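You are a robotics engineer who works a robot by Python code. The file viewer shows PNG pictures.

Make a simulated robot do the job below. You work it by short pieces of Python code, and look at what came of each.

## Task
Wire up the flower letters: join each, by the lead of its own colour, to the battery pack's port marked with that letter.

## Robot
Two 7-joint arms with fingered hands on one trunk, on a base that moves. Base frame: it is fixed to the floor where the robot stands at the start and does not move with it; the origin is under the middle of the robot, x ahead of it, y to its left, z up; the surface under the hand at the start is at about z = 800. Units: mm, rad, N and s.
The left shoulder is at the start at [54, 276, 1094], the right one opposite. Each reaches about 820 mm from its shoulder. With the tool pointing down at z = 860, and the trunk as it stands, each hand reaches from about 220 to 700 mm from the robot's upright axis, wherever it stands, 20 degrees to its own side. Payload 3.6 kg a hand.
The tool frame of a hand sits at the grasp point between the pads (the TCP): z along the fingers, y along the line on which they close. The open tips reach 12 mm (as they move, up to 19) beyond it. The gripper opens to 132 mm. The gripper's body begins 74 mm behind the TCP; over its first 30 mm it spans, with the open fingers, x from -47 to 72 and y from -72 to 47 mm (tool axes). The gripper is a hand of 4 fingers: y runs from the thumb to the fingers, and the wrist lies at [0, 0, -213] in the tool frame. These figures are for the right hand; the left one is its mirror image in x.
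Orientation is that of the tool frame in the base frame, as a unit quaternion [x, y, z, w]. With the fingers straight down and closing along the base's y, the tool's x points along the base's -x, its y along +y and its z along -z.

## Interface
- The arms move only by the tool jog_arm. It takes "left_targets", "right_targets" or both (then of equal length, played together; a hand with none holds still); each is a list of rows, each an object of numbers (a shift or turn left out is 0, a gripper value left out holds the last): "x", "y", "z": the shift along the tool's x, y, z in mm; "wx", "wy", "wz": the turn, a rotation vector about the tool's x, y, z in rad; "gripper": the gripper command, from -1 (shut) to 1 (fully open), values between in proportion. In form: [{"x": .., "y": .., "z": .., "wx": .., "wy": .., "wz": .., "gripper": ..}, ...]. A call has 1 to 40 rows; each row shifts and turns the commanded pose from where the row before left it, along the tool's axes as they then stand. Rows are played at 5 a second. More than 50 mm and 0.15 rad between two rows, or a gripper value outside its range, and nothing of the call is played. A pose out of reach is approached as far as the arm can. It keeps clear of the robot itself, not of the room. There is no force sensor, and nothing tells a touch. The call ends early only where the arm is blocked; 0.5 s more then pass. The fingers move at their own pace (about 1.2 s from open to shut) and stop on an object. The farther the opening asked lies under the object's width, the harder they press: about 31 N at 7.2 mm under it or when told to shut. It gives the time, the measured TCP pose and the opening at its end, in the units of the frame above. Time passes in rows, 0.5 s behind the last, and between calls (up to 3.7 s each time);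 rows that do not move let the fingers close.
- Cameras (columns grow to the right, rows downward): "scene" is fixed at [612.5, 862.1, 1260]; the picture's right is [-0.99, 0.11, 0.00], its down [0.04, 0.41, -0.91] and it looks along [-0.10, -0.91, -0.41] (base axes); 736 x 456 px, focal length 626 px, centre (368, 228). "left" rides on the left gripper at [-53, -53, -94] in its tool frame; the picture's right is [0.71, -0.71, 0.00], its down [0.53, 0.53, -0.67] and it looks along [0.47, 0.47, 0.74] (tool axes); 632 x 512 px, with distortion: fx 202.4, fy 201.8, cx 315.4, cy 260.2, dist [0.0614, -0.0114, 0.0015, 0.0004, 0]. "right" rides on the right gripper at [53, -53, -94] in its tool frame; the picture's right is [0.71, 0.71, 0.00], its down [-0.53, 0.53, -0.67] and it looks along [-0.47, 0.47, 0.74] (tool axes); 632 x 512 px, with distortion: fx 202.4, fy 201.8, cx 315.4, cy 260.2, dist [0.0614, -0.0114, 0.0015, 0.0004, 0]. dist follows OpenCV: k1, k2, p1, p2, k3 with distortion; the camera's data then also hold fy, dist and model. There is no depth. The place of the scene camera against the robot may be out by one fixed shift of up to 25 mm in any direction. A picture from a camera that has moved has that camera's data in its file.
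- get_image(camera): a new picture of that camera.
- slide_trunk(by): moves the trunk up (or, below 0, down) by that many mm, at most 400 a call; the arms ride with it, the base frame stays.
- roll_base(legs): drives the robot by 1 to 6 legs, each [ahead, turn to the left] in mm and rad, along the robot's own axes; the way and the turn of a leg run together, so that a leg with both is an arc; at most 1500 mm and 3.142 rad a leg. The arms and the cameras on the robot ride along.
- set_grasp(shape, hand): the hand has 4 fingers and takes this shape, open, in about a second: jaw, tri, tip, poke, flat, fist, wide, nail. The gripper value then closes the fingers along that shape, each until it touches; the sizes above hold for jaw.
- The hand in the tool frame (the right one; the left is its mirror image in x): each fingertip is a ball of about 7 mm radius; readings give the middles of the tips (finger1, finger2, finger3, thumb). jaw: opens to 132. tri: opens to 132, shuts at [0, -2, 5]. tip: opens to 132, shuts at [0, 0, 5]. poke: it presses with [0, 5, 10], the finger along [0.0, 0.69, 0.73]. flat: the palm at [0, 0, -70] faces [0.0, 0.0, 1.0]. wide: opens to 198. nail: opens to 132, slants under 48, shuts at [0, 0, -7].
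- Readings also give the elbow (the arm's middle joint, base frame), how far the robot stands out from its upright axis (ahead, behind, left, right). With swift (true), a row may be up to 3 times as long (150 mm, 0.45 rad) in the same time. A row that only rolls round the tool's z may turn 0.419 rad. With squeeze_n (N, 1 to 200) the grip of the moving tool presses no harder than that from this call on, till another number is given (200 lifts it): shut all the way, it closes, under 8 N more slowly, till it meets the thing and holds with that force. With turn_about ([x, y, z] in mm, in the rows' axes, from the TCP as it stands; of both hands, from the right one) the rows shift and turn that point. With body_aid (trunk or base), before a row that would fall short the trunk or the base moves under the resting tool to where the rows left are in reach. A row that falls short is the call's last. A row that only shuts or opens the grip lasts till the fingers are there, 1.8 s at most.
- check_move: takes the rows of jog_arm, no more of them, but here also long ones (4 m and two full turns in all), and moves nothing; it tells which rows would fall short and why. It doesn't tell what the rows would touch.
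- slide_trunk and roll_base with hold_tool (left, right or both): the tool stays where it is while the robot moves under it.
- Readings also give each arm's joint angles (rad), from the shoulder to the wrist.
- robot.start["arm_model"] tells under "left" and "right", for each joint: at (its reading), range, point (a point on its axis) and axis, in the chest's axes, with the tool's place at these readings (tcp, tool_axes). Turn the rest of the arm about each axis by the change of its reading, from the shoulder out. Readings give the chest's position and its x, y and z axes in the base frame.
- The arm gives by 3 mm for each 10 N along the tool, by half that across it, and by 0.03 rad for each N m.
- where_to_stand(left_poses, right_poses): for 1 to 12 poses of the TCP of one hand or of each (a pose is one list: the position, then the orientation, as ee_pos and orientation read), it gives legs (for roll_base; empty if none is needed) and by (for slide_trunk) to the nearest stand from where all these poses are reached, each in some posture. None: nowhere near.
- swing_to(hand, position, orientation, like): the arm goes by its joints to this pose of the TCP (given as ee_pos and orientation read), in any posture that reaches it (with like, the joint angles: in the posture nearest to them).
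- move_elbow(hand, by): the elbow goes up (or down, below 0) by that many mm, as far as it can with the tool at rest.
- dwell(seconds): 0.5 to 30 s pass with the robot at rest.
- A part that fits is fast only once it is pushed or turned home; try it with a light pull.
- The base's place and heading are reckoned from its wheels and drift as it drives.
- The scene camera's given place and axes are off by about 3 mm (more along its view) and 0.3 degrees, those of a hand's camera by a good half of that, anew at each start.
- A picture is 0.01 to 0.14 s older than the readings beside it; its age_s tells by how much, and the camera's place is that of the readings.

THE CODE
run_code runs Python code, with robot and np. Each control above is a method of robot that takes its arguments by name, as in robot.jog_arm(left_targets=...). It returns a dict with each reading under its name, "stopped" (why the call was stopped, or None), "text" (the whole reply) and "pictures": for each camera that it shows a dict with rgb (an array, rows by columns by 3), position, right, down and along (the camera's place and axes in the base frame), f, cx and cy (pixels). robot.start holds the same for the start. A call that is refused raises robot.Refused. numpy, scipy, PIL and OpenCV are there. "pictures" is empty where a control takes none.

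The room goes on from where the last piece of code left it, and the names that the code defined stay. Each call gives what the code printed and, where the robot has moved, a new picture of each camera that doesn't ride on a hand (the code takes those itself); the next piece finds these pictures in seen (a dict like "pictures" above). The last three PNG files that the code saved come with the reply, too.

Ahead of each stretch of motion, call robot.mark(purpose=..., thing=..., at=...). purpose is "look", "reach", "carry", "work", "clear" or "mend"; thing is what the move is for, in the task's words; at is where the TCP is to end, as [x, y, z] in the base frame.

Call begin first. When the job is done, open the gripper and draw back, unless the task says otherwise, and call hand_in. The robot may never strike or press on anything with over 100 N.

Request:
begin()

```text
The code runs in /workdir/runs/start0.
time: 0.0
left_ee_pos: [467.8, 98.3, 1058.2]
left_orientation: [0.001, 1.0, 0.0, -0.001]
left_finger_gap: 132.1
left_shape: jaw
left_fingertips: [[-72.8, 0.3, 4.9], [-0.4, 73.5, 4.6], [73.2, 0.3, 4.7], [0.3, -73.1, 4.8]]
left_joint angles: [1.749, 0.674, -0.988, 1.478, -1.382, 1.922, -0.335]
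left_elbow: [350.0, 342.2, 1167.7]
right_ee_pos: [323.2, -145.3, 1092.8]
right_orientation: [0.0, 1.0, 0.001, -0.001]
right_finger_gap: 131.7
right_shape: jaw
right_fingertips: [[71.6, -0.4, 5.0], [-0.4, 72.0, 4.3], [-72.0, -0.4, 5.3], [-0.3, -72.1, 4.5]]
right_joint angles: [1.703, 0.867, -0.735, 2.028, 2.073, -1.995, 0.122]
right_elbow: [328.1, -402.9, 1176.6]
trunk travel left (down, up): [-350.0, 326.0]
robot x, y, heading: [1.1, 1.0, -0.002]
stands out: [548.0, 250.0, 413.0, 474.0]
chest position: [15.1, 0.5, 1073.1]
chest axes: [[0.998, 0.0, -0.0635], [0.0, 1.0, 0.0], [0.0635, 0.0, 0.998]]
at 0 s; pictures: scene
```

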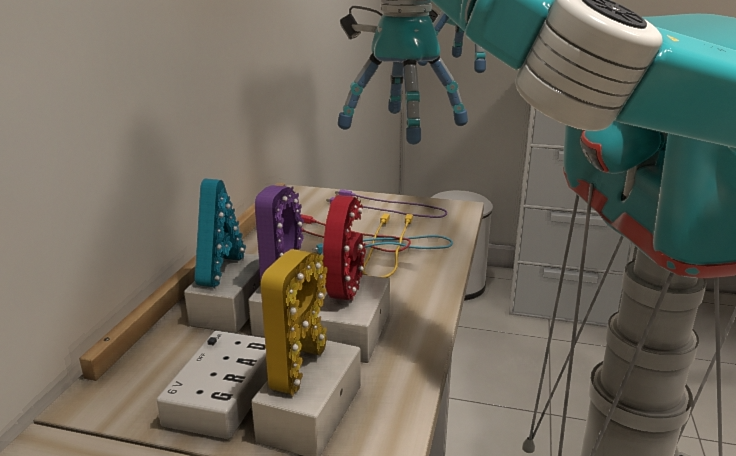

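```python
from PIL import Image
import json
print(robot.start.keys())
print(robot.start['arm_model'])
pics={}
for c in ['scene','left','right']:
    r=robot.get_image(camera=c)
    p=r['pictures'][c]; pics[c]=p
    print(c,{k:v for k,v in p.items() if k!='rgb'})
    im=Image.fromarray(p['rgb']); im.resize((im.width*2,im.height*2),Image.LANCZOS).save(f'{c}.png')
```

```text
dict_keys(['stopped', 'text', 'time', 'left_ee_pos', 'left_orientation', 'left_finger_gap', 'left_shape', 'left_fingertips', 'left_joint angles', 'left_elbow', 'right_ee_pos', 'right_orientation', 'right_finger_gap', 'right_shape', 'right_fingertips', 'right_joint angles', 'right_elbow', 'trunk travel left (down, up)', 'robot x, y, heading', 'stands out', 'chest position', 'chest axes', 'pictures', 'arm_model'])
{'left': {'at': [1.74899, 0.6737, -0.98803, 1.4776, -1.38178, 1.92178, -0.3351], 'range': [[-1.15192, 2.96706], [-0.40143, 2.56563], [-2.56563, 2.56563], [0.03491, 2.51327], [-2.86234, 2.86234], [-2.00713, 2.00713], [-3.00197, 3.00197]], 'point': [[18.8, 214.6, 1.4], [38.6, 275.6, 24.1], [124.3, 303.7, 49.0], [330.3, 342.4, 117.1], [382.7, 271.9, 157.4], [438.8, 98.2, 228.4], [442.3, 98.2, 173.5]], 'axis': [[0.0003, -0.9553, -0.2955], [-0.1783, -0.2908, 0.94], [-0.916, -0.3, -0.2665], [0.3467, -0.2571, -0.9021], [-0.2864, 0.8868, -0.3628], [0.9424, 0.329, 0.0601], [-0.0636, 0.0, 0.998]], 'slides': [False, False, False, False, False, False, False], 'tcp': [452.3, 98.2, 16.0], 'tool_axes': [[-0.998, -0.0002, -0.0636], [-0.0002, 1.0, 0.0], [0.0636, 0.0, -0.998]]}, 'right': {'at': [1.70292, 0.86725, -0.73478, 2.02842, 2.0738, -1.99526, 0.12235], 'range': [[-1.15192, 2.96706], [-0.40143, 2.56563], [-2.56563, 2.56563], [0.03491, 2.51327], [-2.86234, 2.86234], [-2.00713, 2.00713], [-3.00197, 3.00197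]], 'point': [[18.8, -214.6, 1.5], [38.7, -275.9, 23.2], [117.0, -320.8, 48.1], [307.0, -403.3, 123.1], [319.6, -322.6, 174.8], [292.7, -145.4, 253.9], [296.2, -145.4, 199.0]], 'axis': [[-0.0003, -0.9553, 0.2955], [0.1328, -0.2929, -0.9469], [0.8358, -0.4804, 0.2658], [-0.4843, -0.417, 0.7691], [-0.1373, 0.9044, 0.4039], [0.9905, 0.1221, 0.0632], [0.0637, 0.0001, -0.998]], 'slides': [False, False, False, False, False, False, False], 'tcp': [306.3, -145.4, 41.4], 'tool_axes': [[-0.998, 0.0, -0.0637], [0.0, 1.0, 0.0001], [0.0637, 0.0001, -0.998]]}}
scene {'position': array([ 612.5,  862.1, 1260. ]), 'right': array([-0.9945,  0.1051,  0.    ]), 'down': array([ 0.0428,  0.405 , -0.9133]), 'along': array([-0.096 , -0.9083, -0.4072]), 'f': 626.4, 'cx': 368.0, 'cy': 228.0, 'age_s': 0.05}
left {'position': array([ 521. ,   44.4, 1152.1]), 'right': array([-0.7072, -0.707 , -0.0015]), 'down': array([-0.5271,  0.5257,  0.6677]), 'along': array([-0.4712,  0.473 , -0.7445]), 'f': 202.4, 'cx': 315.4, 'cy': 260.2, 'fy': 201.8, 'dist': array([ 0.0614, -0.0114,  0.0015,  0.0004,  0.    ]), 'model': 'radial', 'age_s': 0.034}
right {'position': array([ 269.5, -198.5, 1185.5]), 'right': array([-0.7074,  0.7068,  0.001 ]), 'down': array([0.5263, 0.5259, 0.6682]), 'along': array([ 0.4718,  0.4732, -0.744 ]), 'f': 202.4, 'cx': 315.4, 'cy': 260.2, 'fy': 201.8, 'dist': array([ 0.0614, -0.0114,  0.0015,  0.0004,  0.    ]), 'model': 'radial', 'age_s': 0.034}
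at 0 s; pictures: scene.png, left.png, right.png
```

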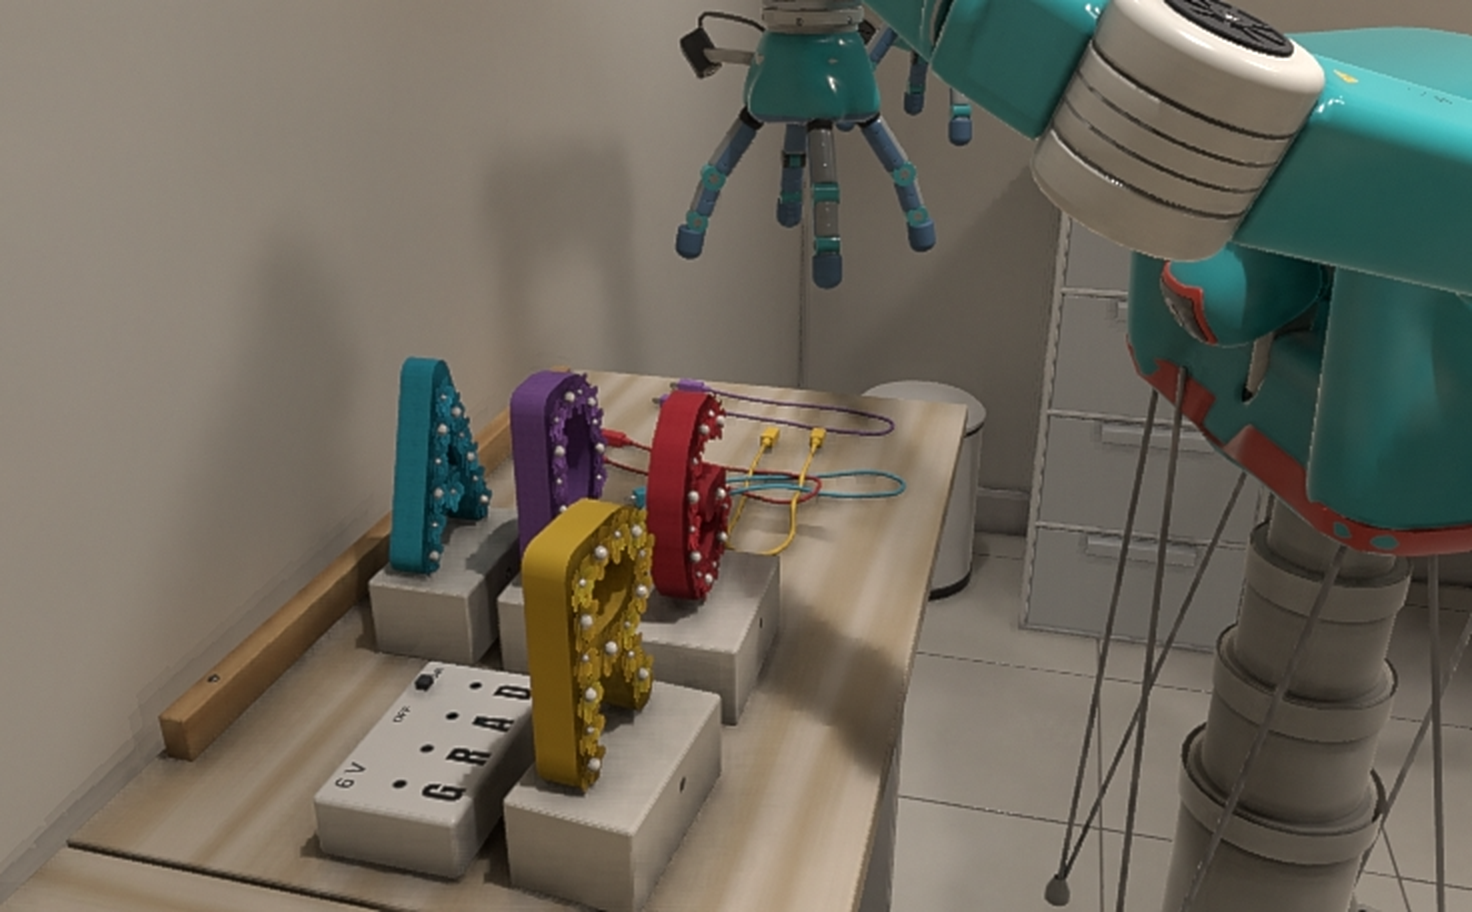

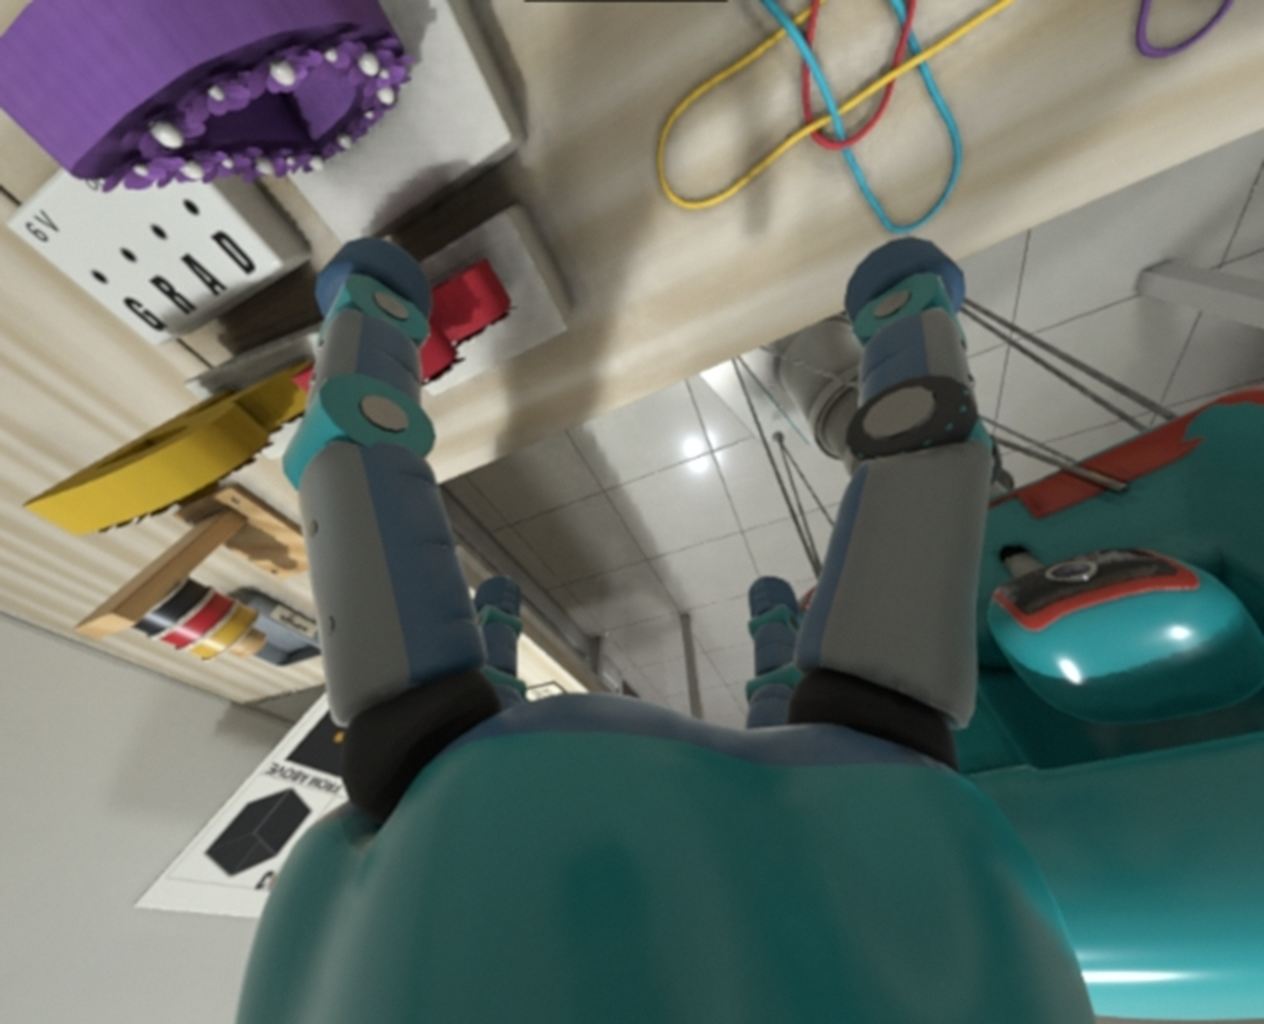

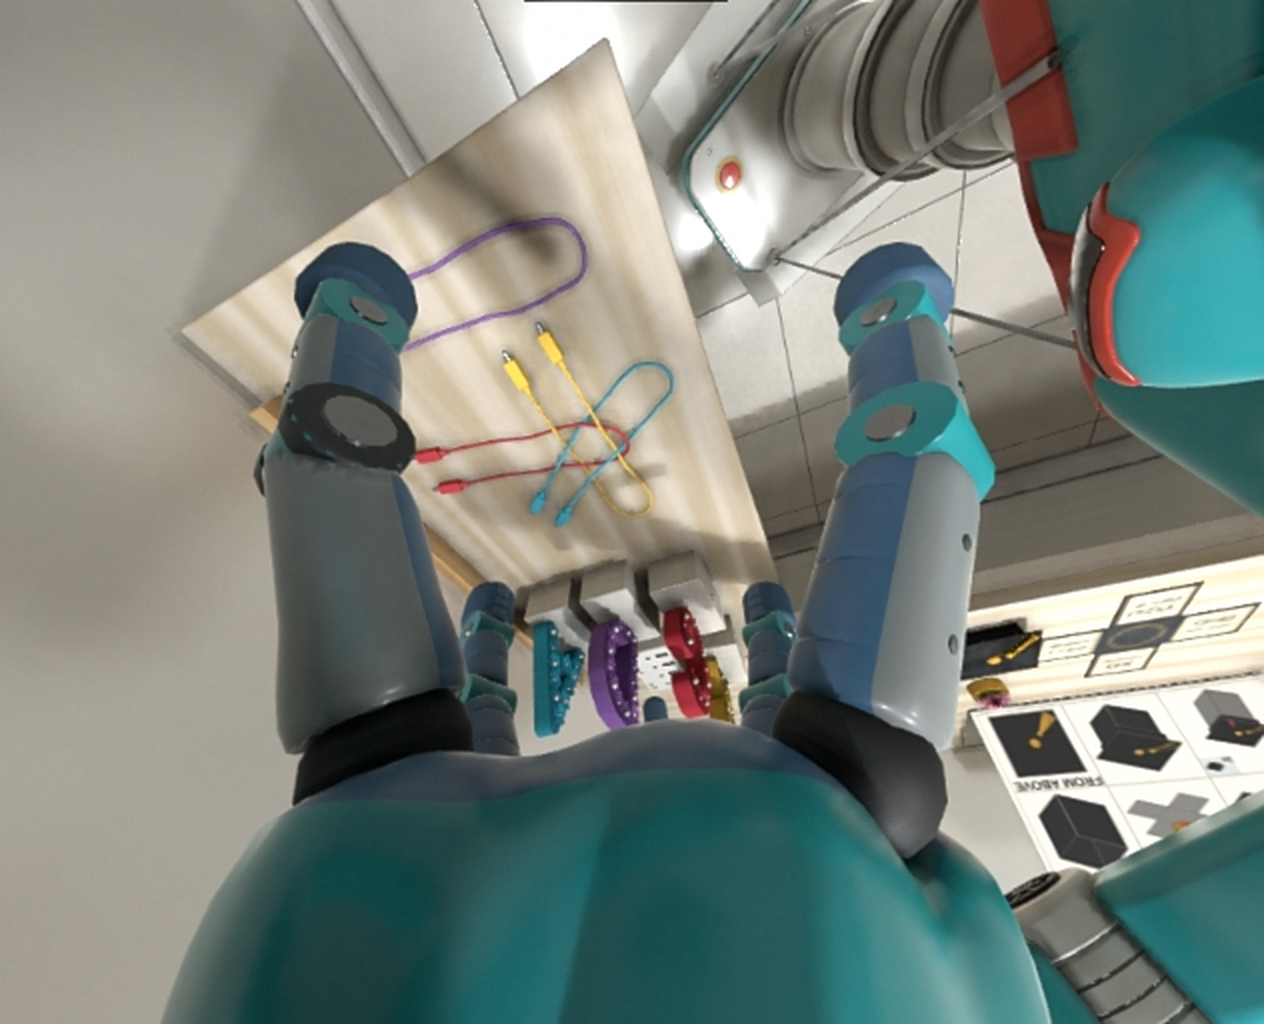

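```python
import cv2
from scipy.spatial.transform import Rotation as Rot
def Kd(p):
    K=np.array([[p['f'],0,p['cx']],[0,p.get('fy',p['f']),p['cy']],[0,0,1.]])
    return K,np.array(p.get('dist',np.zeros(5)),float)
def Rc(p): return np.array([p['right'],p['down'],p['along']],float)
def proj(p,P):
    P=np.atleast_2d(np.array(P,float)); q=(P-p['position'])@Rc(p).T
    K,d=Kd(p)
    x=q[:,0]/q[:,2]; y=q[:,1]/q[:,2]; r2=x*x+y*y
    rad=1+d[0]*r2+d[1]*r2**2+d[4]*r2**3
    xd=x*rad+2*d[2]*x*y+d[3]*(r2+2*x*x); yd=y*rad+d[2]*(r2+2*y*y)+2*d[3]*x*y
    uv=np.c_[K[0,0]*xd+K[0,2],K[1,1]*yd+K[1,2]]
    uv[(q[:,2]<=1)|(r2>5.0)]=-1e4
    return uv
def ray(p,uv):
    K,d=Kd(p)
    n=cv2.undistortPointsIter(np.array(uv,float).reshape(1,1,2),K,d,None,None,(3,100,1e-9)).ravel()
    v=Rc(p).T@np.array([n[0],n[1],1]); return v/np.linalg.norm(v)
def onz(p,uv,z):
    v=ray(p,uv); return p['position']+v*(z-p['position'][2])/v[2]
def onplane(p,uv,P0,n):
    v=ray(p,uv); n=np.array(n,float); return p['position']+v*((np.array(P0)-p['position'])@n)/(v@n)
def tri(obs):
    A=np.zeros((3,3));b=np.zeros(3)
    for p,uv in obs:
        v=ray(p,uv);M=np.eye(3)-np.outer(v,v);A+=M;b+=M@p['position']
    X=np.linalg.solve(A,b)
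    return X,[np.round(proj(p,X)[0]-uv,1) for p,uv in obs]
def crop(p,x0,y0,x1,y1,s,fn,step=10,grid=True):
    im=cv2.resize(p['rgb'][y0:y1,x0:x1],None,fx=s,fy=s,interpolation=cv2.INTER_CUBIC).copy()
    if grid:
        for x in range((x0//step+1)*step,x1,step):
            X=int((x-x0+.5)*s); cv2.line(im,(X,0),(X,8),(255,255,0),1); cv2.putText(im,str(x),(X-12,20),0,0.38,(255,255,0),1)
        for y in range((y0//step+1)*step,y1,step):
            Y=int((y-y0+.5)*s); cv2.line(im,(0,Y),(8,Y),(255,255,0),1); cv2.putText(im,str(y),(10,Y+4),0,0.38,(255,255,0),1)
    Image.fromarray(im).save(fn); return im
def top(p,z,xr,yr,s,fn=None,step=50,marks=()):
    # up = +x, left = +y
    xs=np.arange(xr[1],xr[0],-1/s); ys=np.arange(yr[1],yr[0],-1/s)
    Y,X=np.meshgrid(ys,xs)
    uv=proj(p,np.c_[X.ravel(),Y.ravel(),np.full(X.size,z)]).astype(np.float32)
    im=cv2.remap(p['rgb'],uv[:,0].reshape(X.shape),uv[:,1].reshape(X.shape),cv2.INTER_CUBIC).copy()
    ov=im.copy()
    for x in range(int(np.ceil(xr[0]/step))*step,int(xr[1])+1,step):
        r=int(round((xr[1]-x)*s)); cv2.line(ov,(0,r),(im.shape[1],r),(0,0,255),1); cv2.putText(im,str(x),(2,r-2),0,0.45,(0,0,255),1);cv2.putText(ov,str(x),(2,r-2),0,0.45,(0,0,255),1)
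    for y in range(int(np.ceil(yr[0]/step))*step,int(yr[1])+1,step):
        c=int(round((yr[1]-y)*s)); cv2.line(ov,(c,0),(c,im.shape[0]),(0,0,255),1); cv2.putText(im,str(y),(c+2,12),0,0.45,(0,0,255),1);cv2.putText(ov,str(y),(c+2,12),0,0.45,(0,0,255),1)
    im=cv2.addWeighted(im,0.75,ov,0.25,0)
    for m in marks:
        cv2.drawMarker(im,(int(round((yr[1]-m[1])*s)),int(round((xr[1]-m[0])*s))),(0,255,0),cv2.MARKER_CROSS,12,1)
    if fn: Image.fromarray(im).save(fn)
    return im
P0=pics.copy()
crop(P0['scene'],140,170,420,456,4,'a.png',20)
top(P0['right'],803,(200,750),(-500,200),2,'b.png')
top(P0['left'],803,(200,750),(-300,450),2,'c.png')
```

```text
at 0 s; pictures: a.png, b.png, c.png
```

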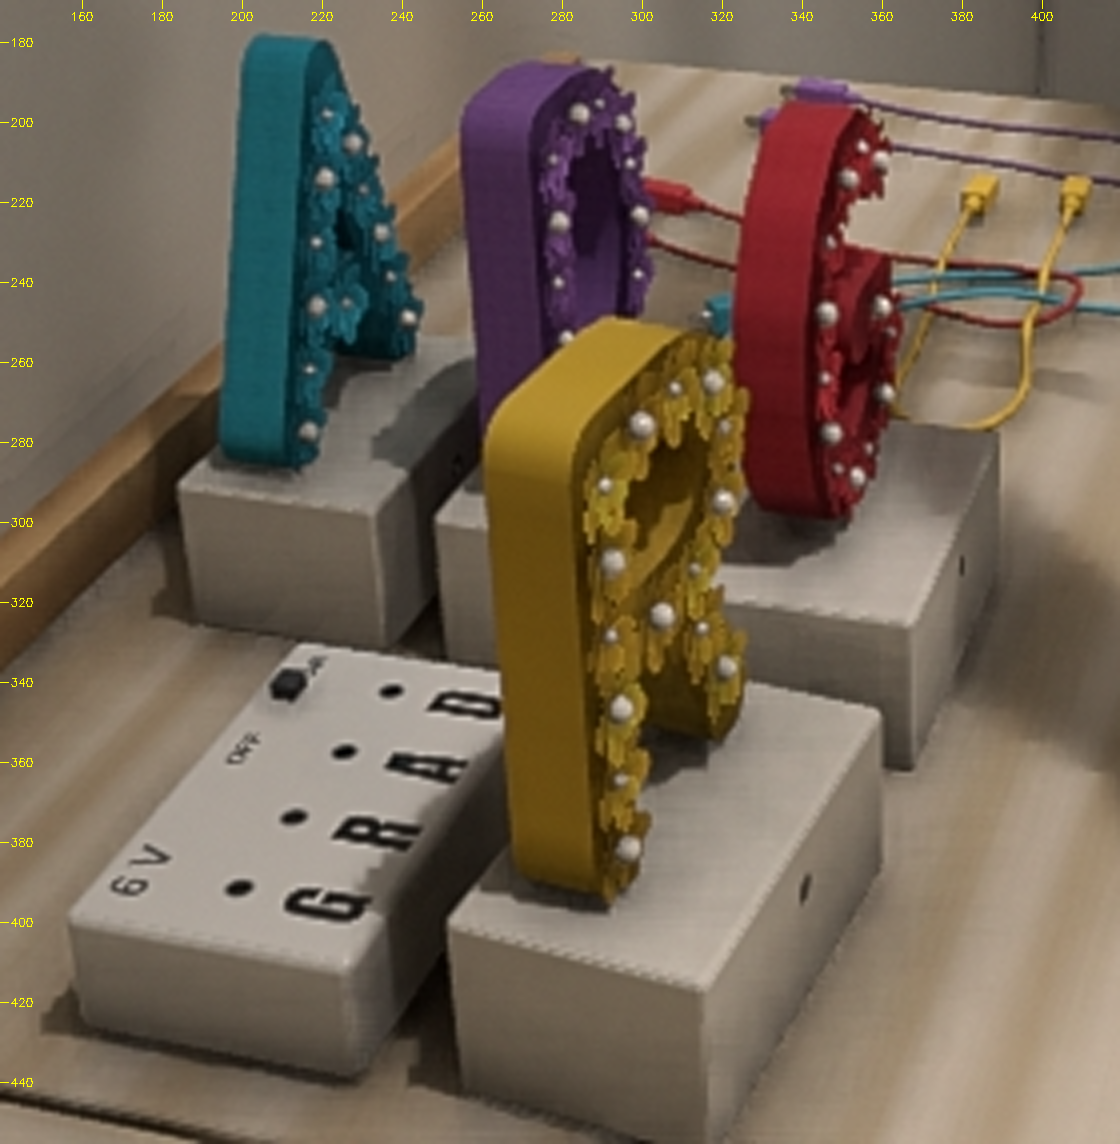

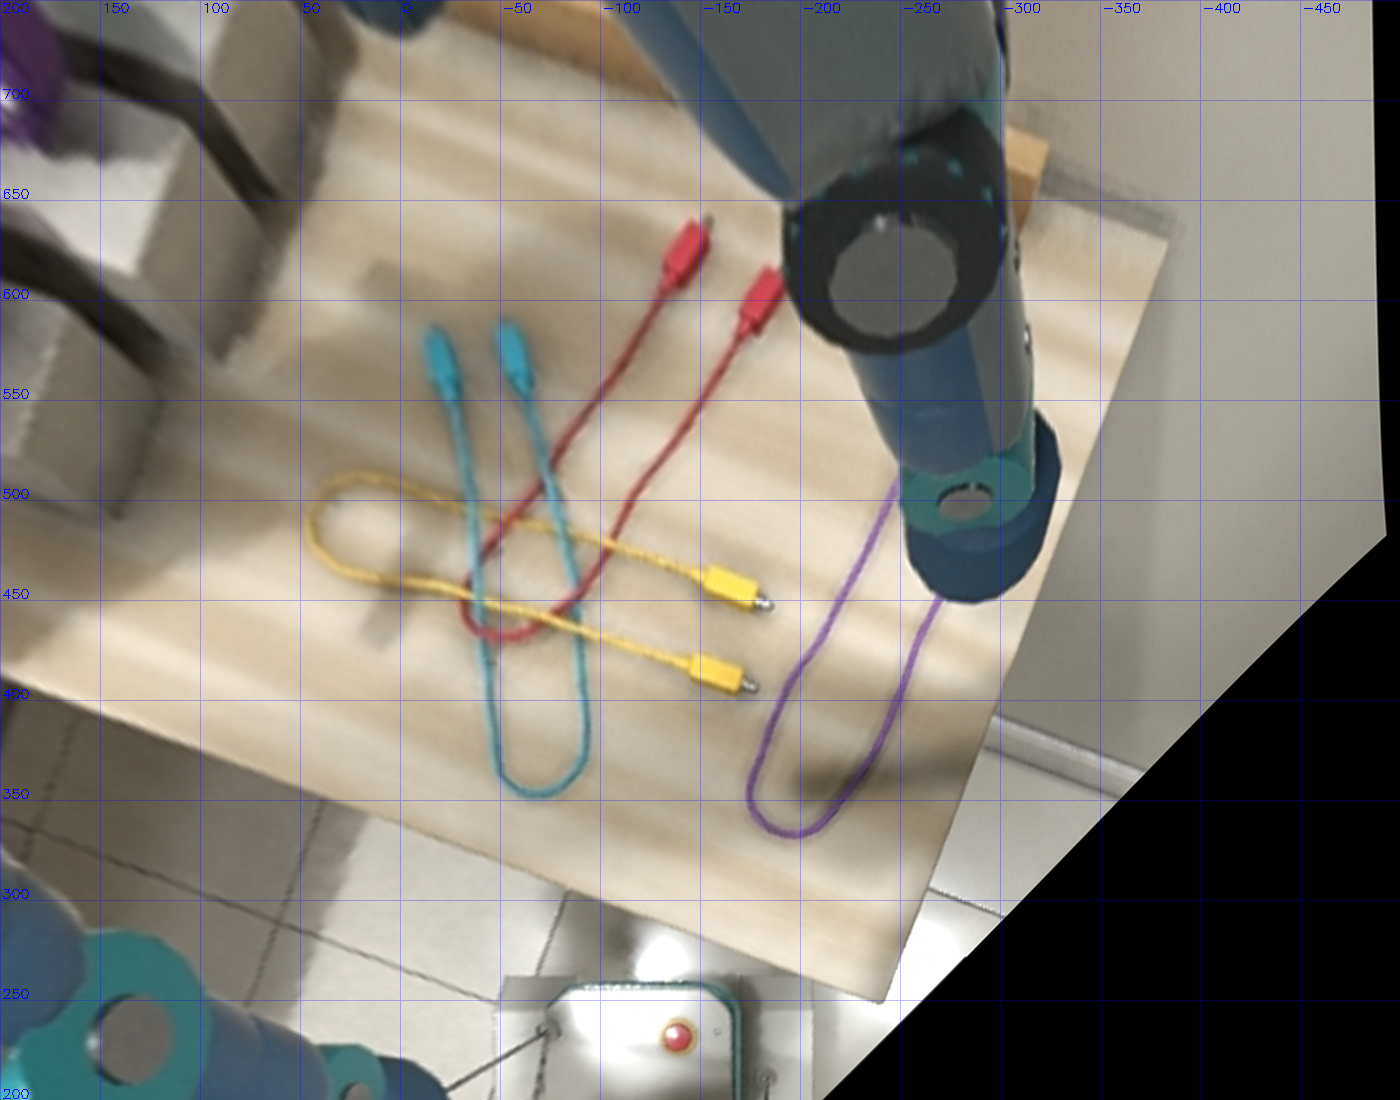

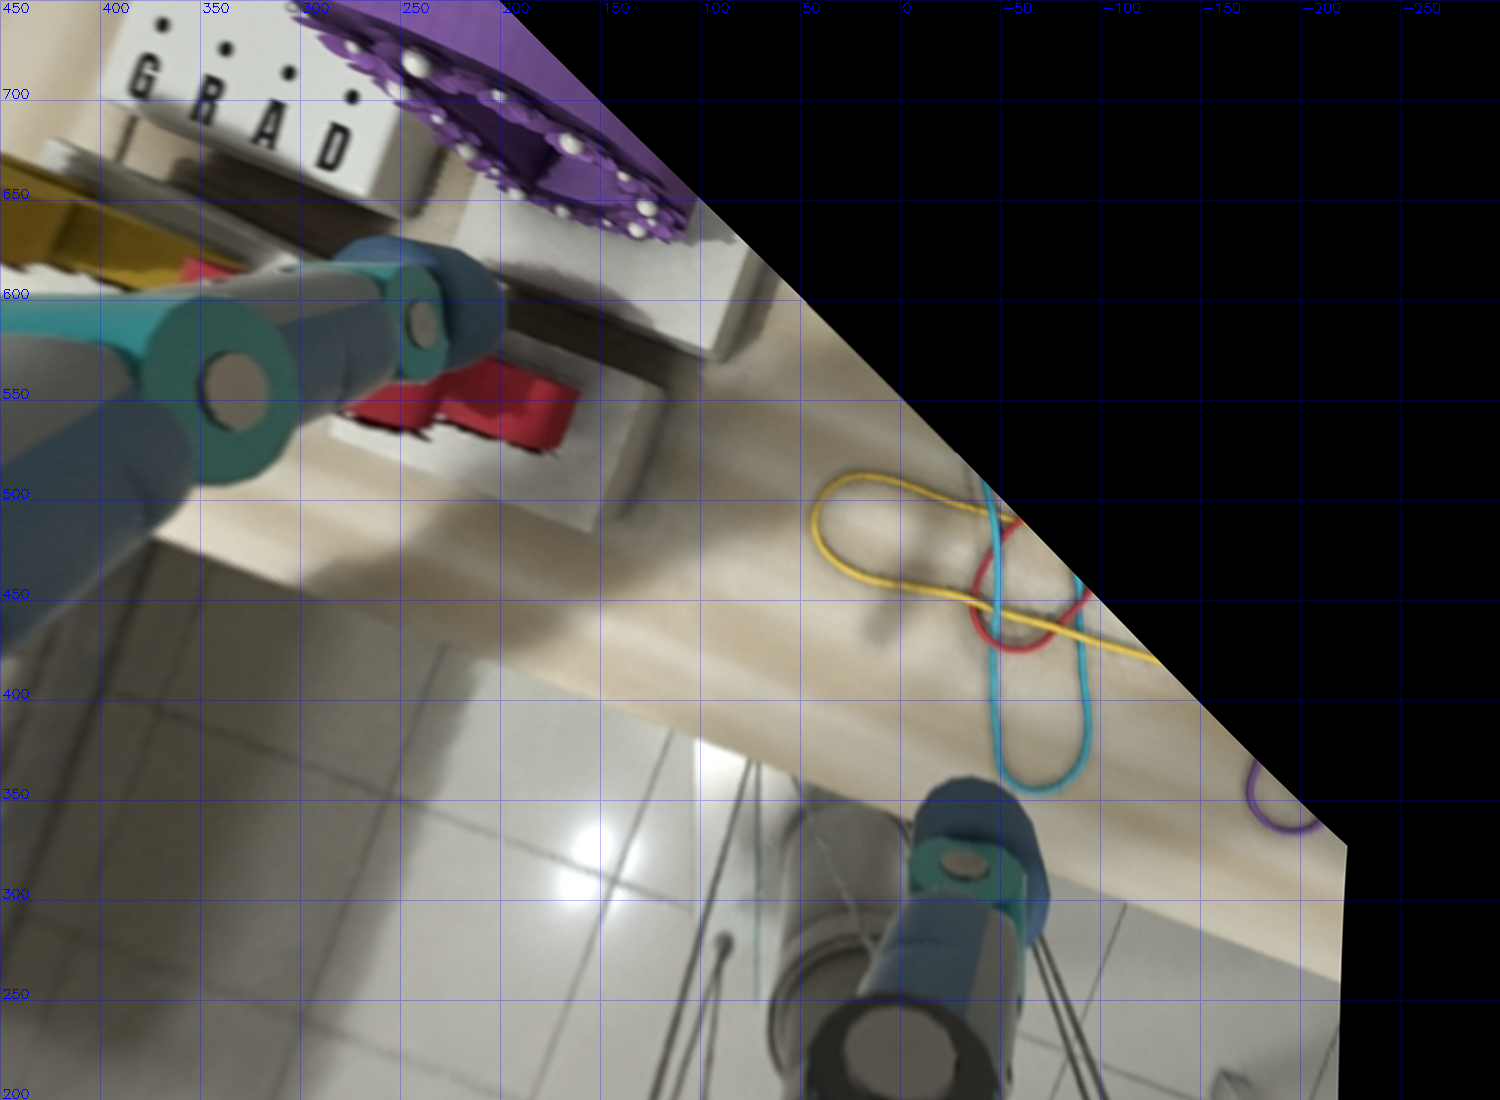

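```python
crop(P0['right'],235,260,385,380,8,'a.png',10)
crop(P0['right'],195,150,345,275,8,'b.png',10)
crop(P0['left'],0,0,300,280,4,'c.png',20)
```

```text
at 0 s; pictures: a.png, b.png, c.png
```

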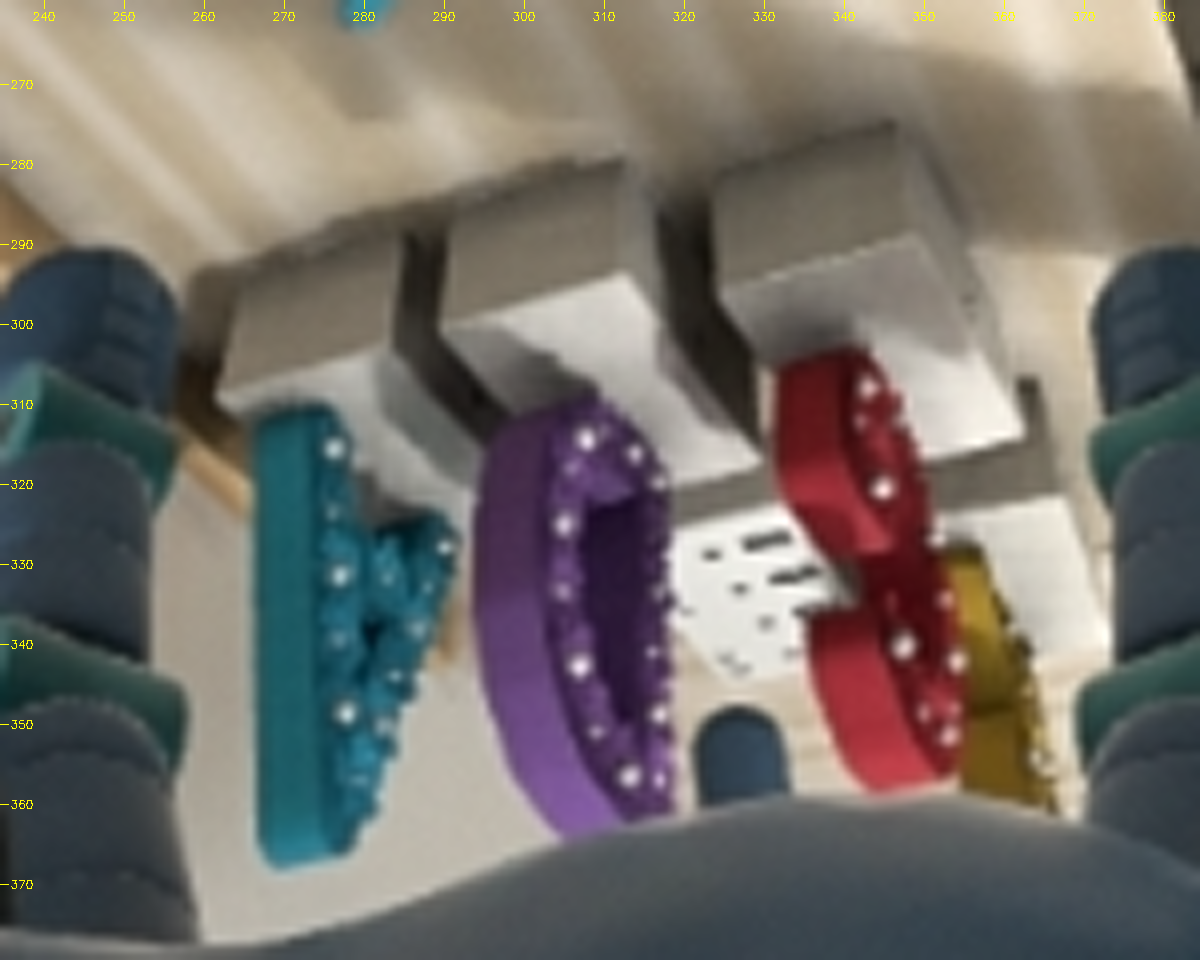

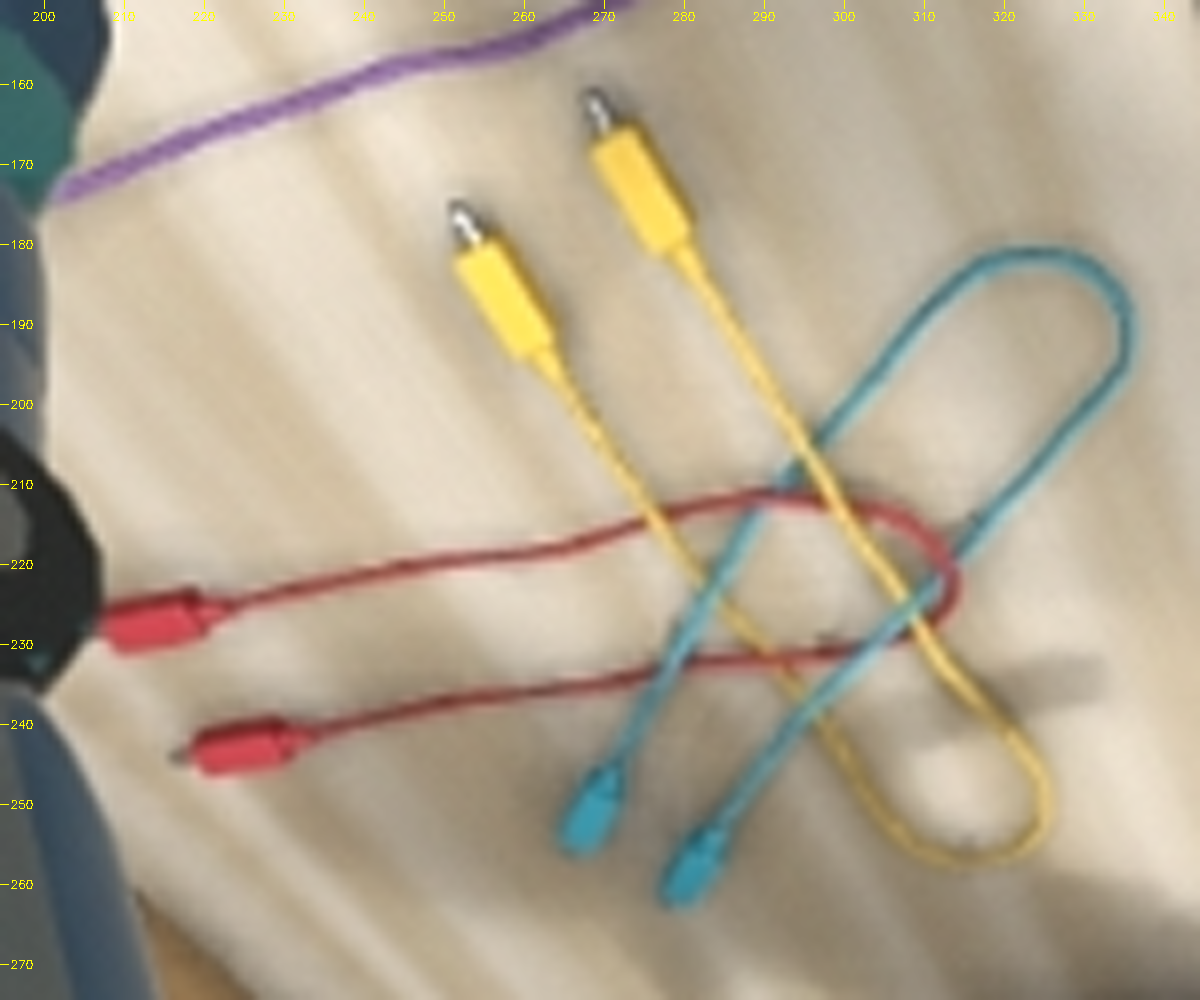

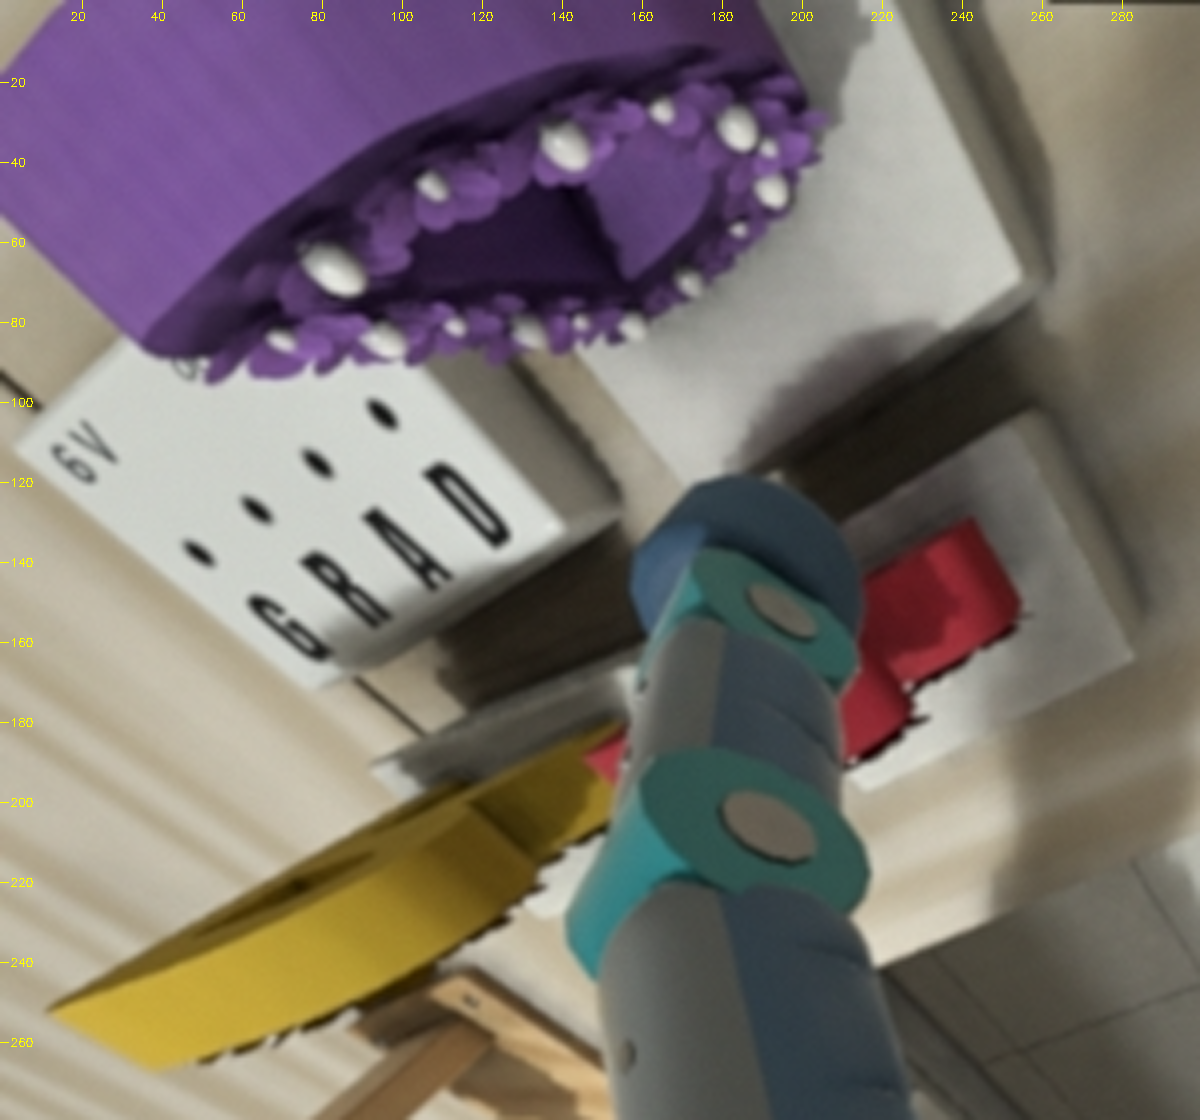

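```python
np.set_printoptions(precision=1,suppress=True)
from scipy.optimize import least_squares
L,Rr,S=P0['left'],P0['right'],P0['scene']
corr={'G_ftr':((283,163.5),(349.2,288.8),(389.3,277.5)),
'G_ftl':((215.5,196),(362,313.8),(368,325.5)),
'D_ftr':((255,68.5),(312.8,293.6),None),
'pD':((95,102.7),(323.5,328.8),(237.2,342.2)),
'pA':((78.7,115),(327,333),(225.2,357.3)),
'pR':((63.5,126.5),(330.2,337.3),(212.7,373.7)),
'pG':((49,137.5),(333.5,341.2),(199,391.3)),
'G_btr':((253,105),(324.3,295.7),None)}
pts={}
for k,(a,b,c) in corr.items():
    X,e=tri([(L,a),(Rr,b)]); pts[k]=X
    print(k,X,e, None if c is None else proj(S,X)[0]-c)
    if c is not None: print('    3:',*tri([(L,a),(Rr,b),(S,c)]))
crop(S,320,180,490,290,7,'a.png',10)
crop(L,310,0,632,140,4,'b.png',20)
```

```text
G_ftr [489.1 140.1 853.5] [array([0. , 1.1]), array([-0.6, -0.1])] [13.9  5.8]
    3: [494.9 137.  858.1] [array([-2.3, -2.9]), array([-2.9,  1.8]), array([9.3, 1.9])]
G_ftl [531.4 249.5 854.7] [array([0.1, 1.2]), array([-0.6, -0.3])] [14.   4.3]
    3: [536.6 247.2 857.1] [array([-3.1, -1.5]), array([-2.4,  0.9]), array([9.3, 1.8])]
D_ftr [566.8  88.4 854.6] [array([0.2, 1.6]), array([-0.5,  0. ])] None
pD [680.3 248.3 843. ] [array([0.7, 1.4]), array([-0.4, -0. ])] [16.1  3.2]
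    3: [687.9 250.  842.9] [array([-7.9, -3.4]), array([-1.7,  1. ]), array([9.4, 4.6])]
pA [691.8 277.3 841.8] [array([0.7, 1.4]), array([-0.4, -0.1])] [16.1  4.7]
    3: [698.6 278.2 842.8] [array([-7.6, -3. ]), array([-1.7,  1. ]), array([9.7, 4.9])]
pR [701.7 304.  843.2] [array([0.6, 1.2]), array([-0.4, -0.1])] [17.1  2.9]
    3: [709.3 306.3 843. ] [array([-7.8, -2.6]), array([-1.6,  0.9]), array([9.7, 4.9])]
pG [712.7 333.  842.6] [array([0.7, 1.3]), array([-0.4, -0.1])] [17.3  4.1]
    3: [719.7 334.7 843.1] [array([-7.5, -2.1]), array([-1.6,  0.9]), array([10. ,  5.2])]
G_btr [552.  115.5 854.4] [array([0.2, 1.6]), array([-0.5, -0. ])] None
at 0 s; pictures: a.png, b.png
```

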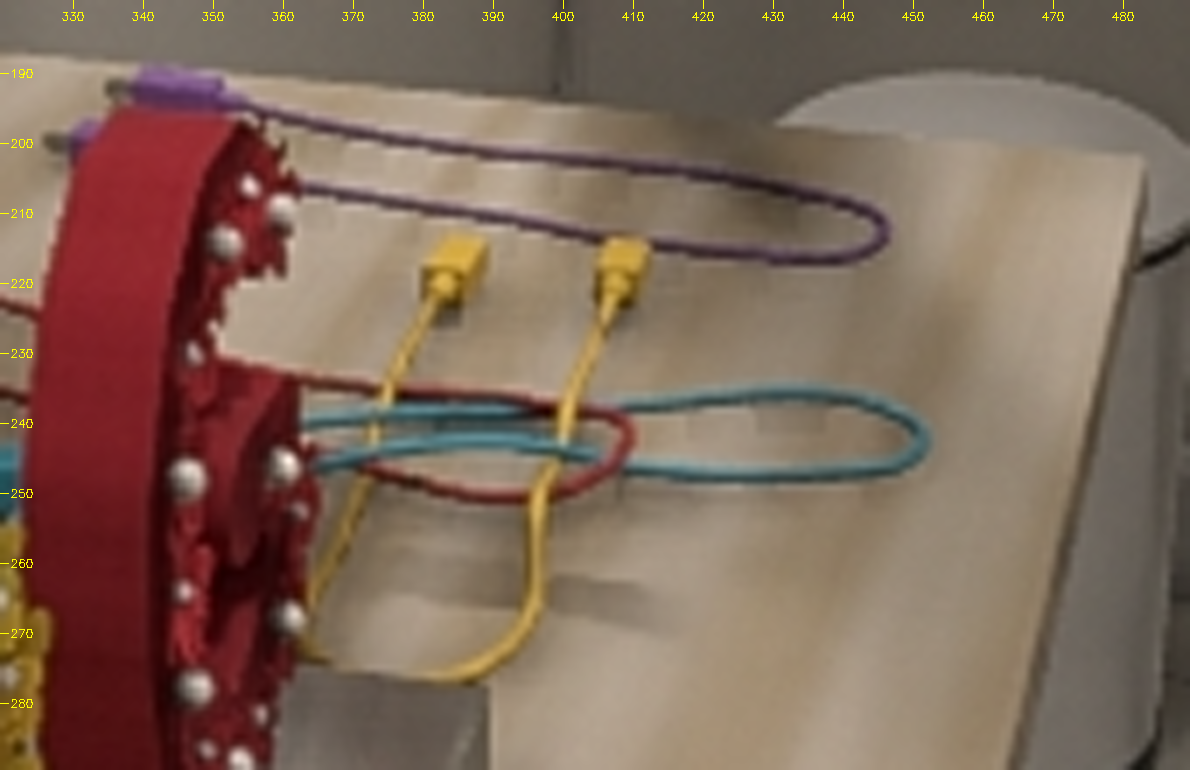

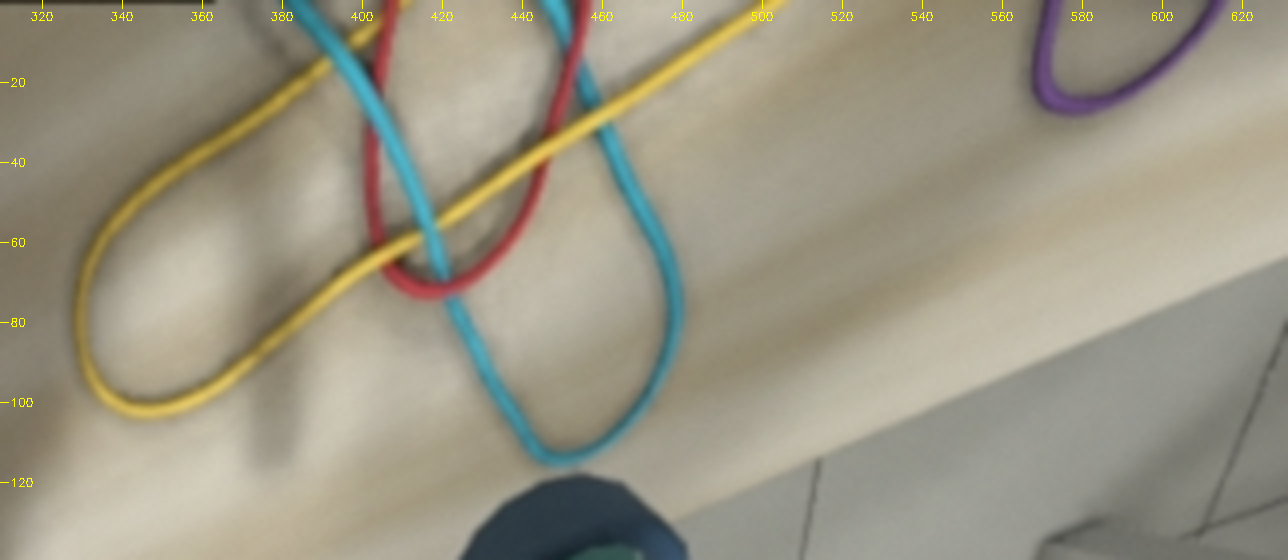

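```python
# scene camera shift from hand-camera points
def shifted(p,s):
    q=dict(p); q['position']=p['position']+np.array(s); return q
ks=['G_ftr','G_ftl','pD','pA','pR','pG']
extra=[]
for uvR,uvS in [((274.7,173.5),(408.5,217.2)),((257.5,187),(384.8,216.8))]:
    X=onz(Rr,uvR,806); extra.append((X,uvS)); print(X)
X=onz(Rr,(302.5,19),800); print('corner',X); extra.append((X,(482.7,202)))
def f(s):
    q=shifted(S,s)
    return np.concatenate([proj(q,pts[k])[0]-corr[k][2] for k in ks]+[proj(q,X)[0]-uv for X,uv in extra])
r=least_squares(f,[0,0,0]); print(r.x,r.fun)
SS=r.x; S2=shifted(S,SS)
crop(S,325,0,500,150,7,'a.png',10)
crop(Rr,135,110,225,240,8,'b.png',10)
crop(Rr,215,280,420,400,6,'c.png',10)
```

```text
[ 413.  -158.2  806. ]
[ 455.7 -166.   806. ]
corner [ 248.6 -241.   800. ]
[-17.4  -1.5  -8.8] [ 1.2  1.2 -0.8 -0.6  0.  -1.6 -0.7 -0.1 -0.5 -2.  -1.3 -0.8  0.8  3.1
  0.3  2.8  3.   0.8]
at 0 s; pictures: a.png, b.png, c.png
```

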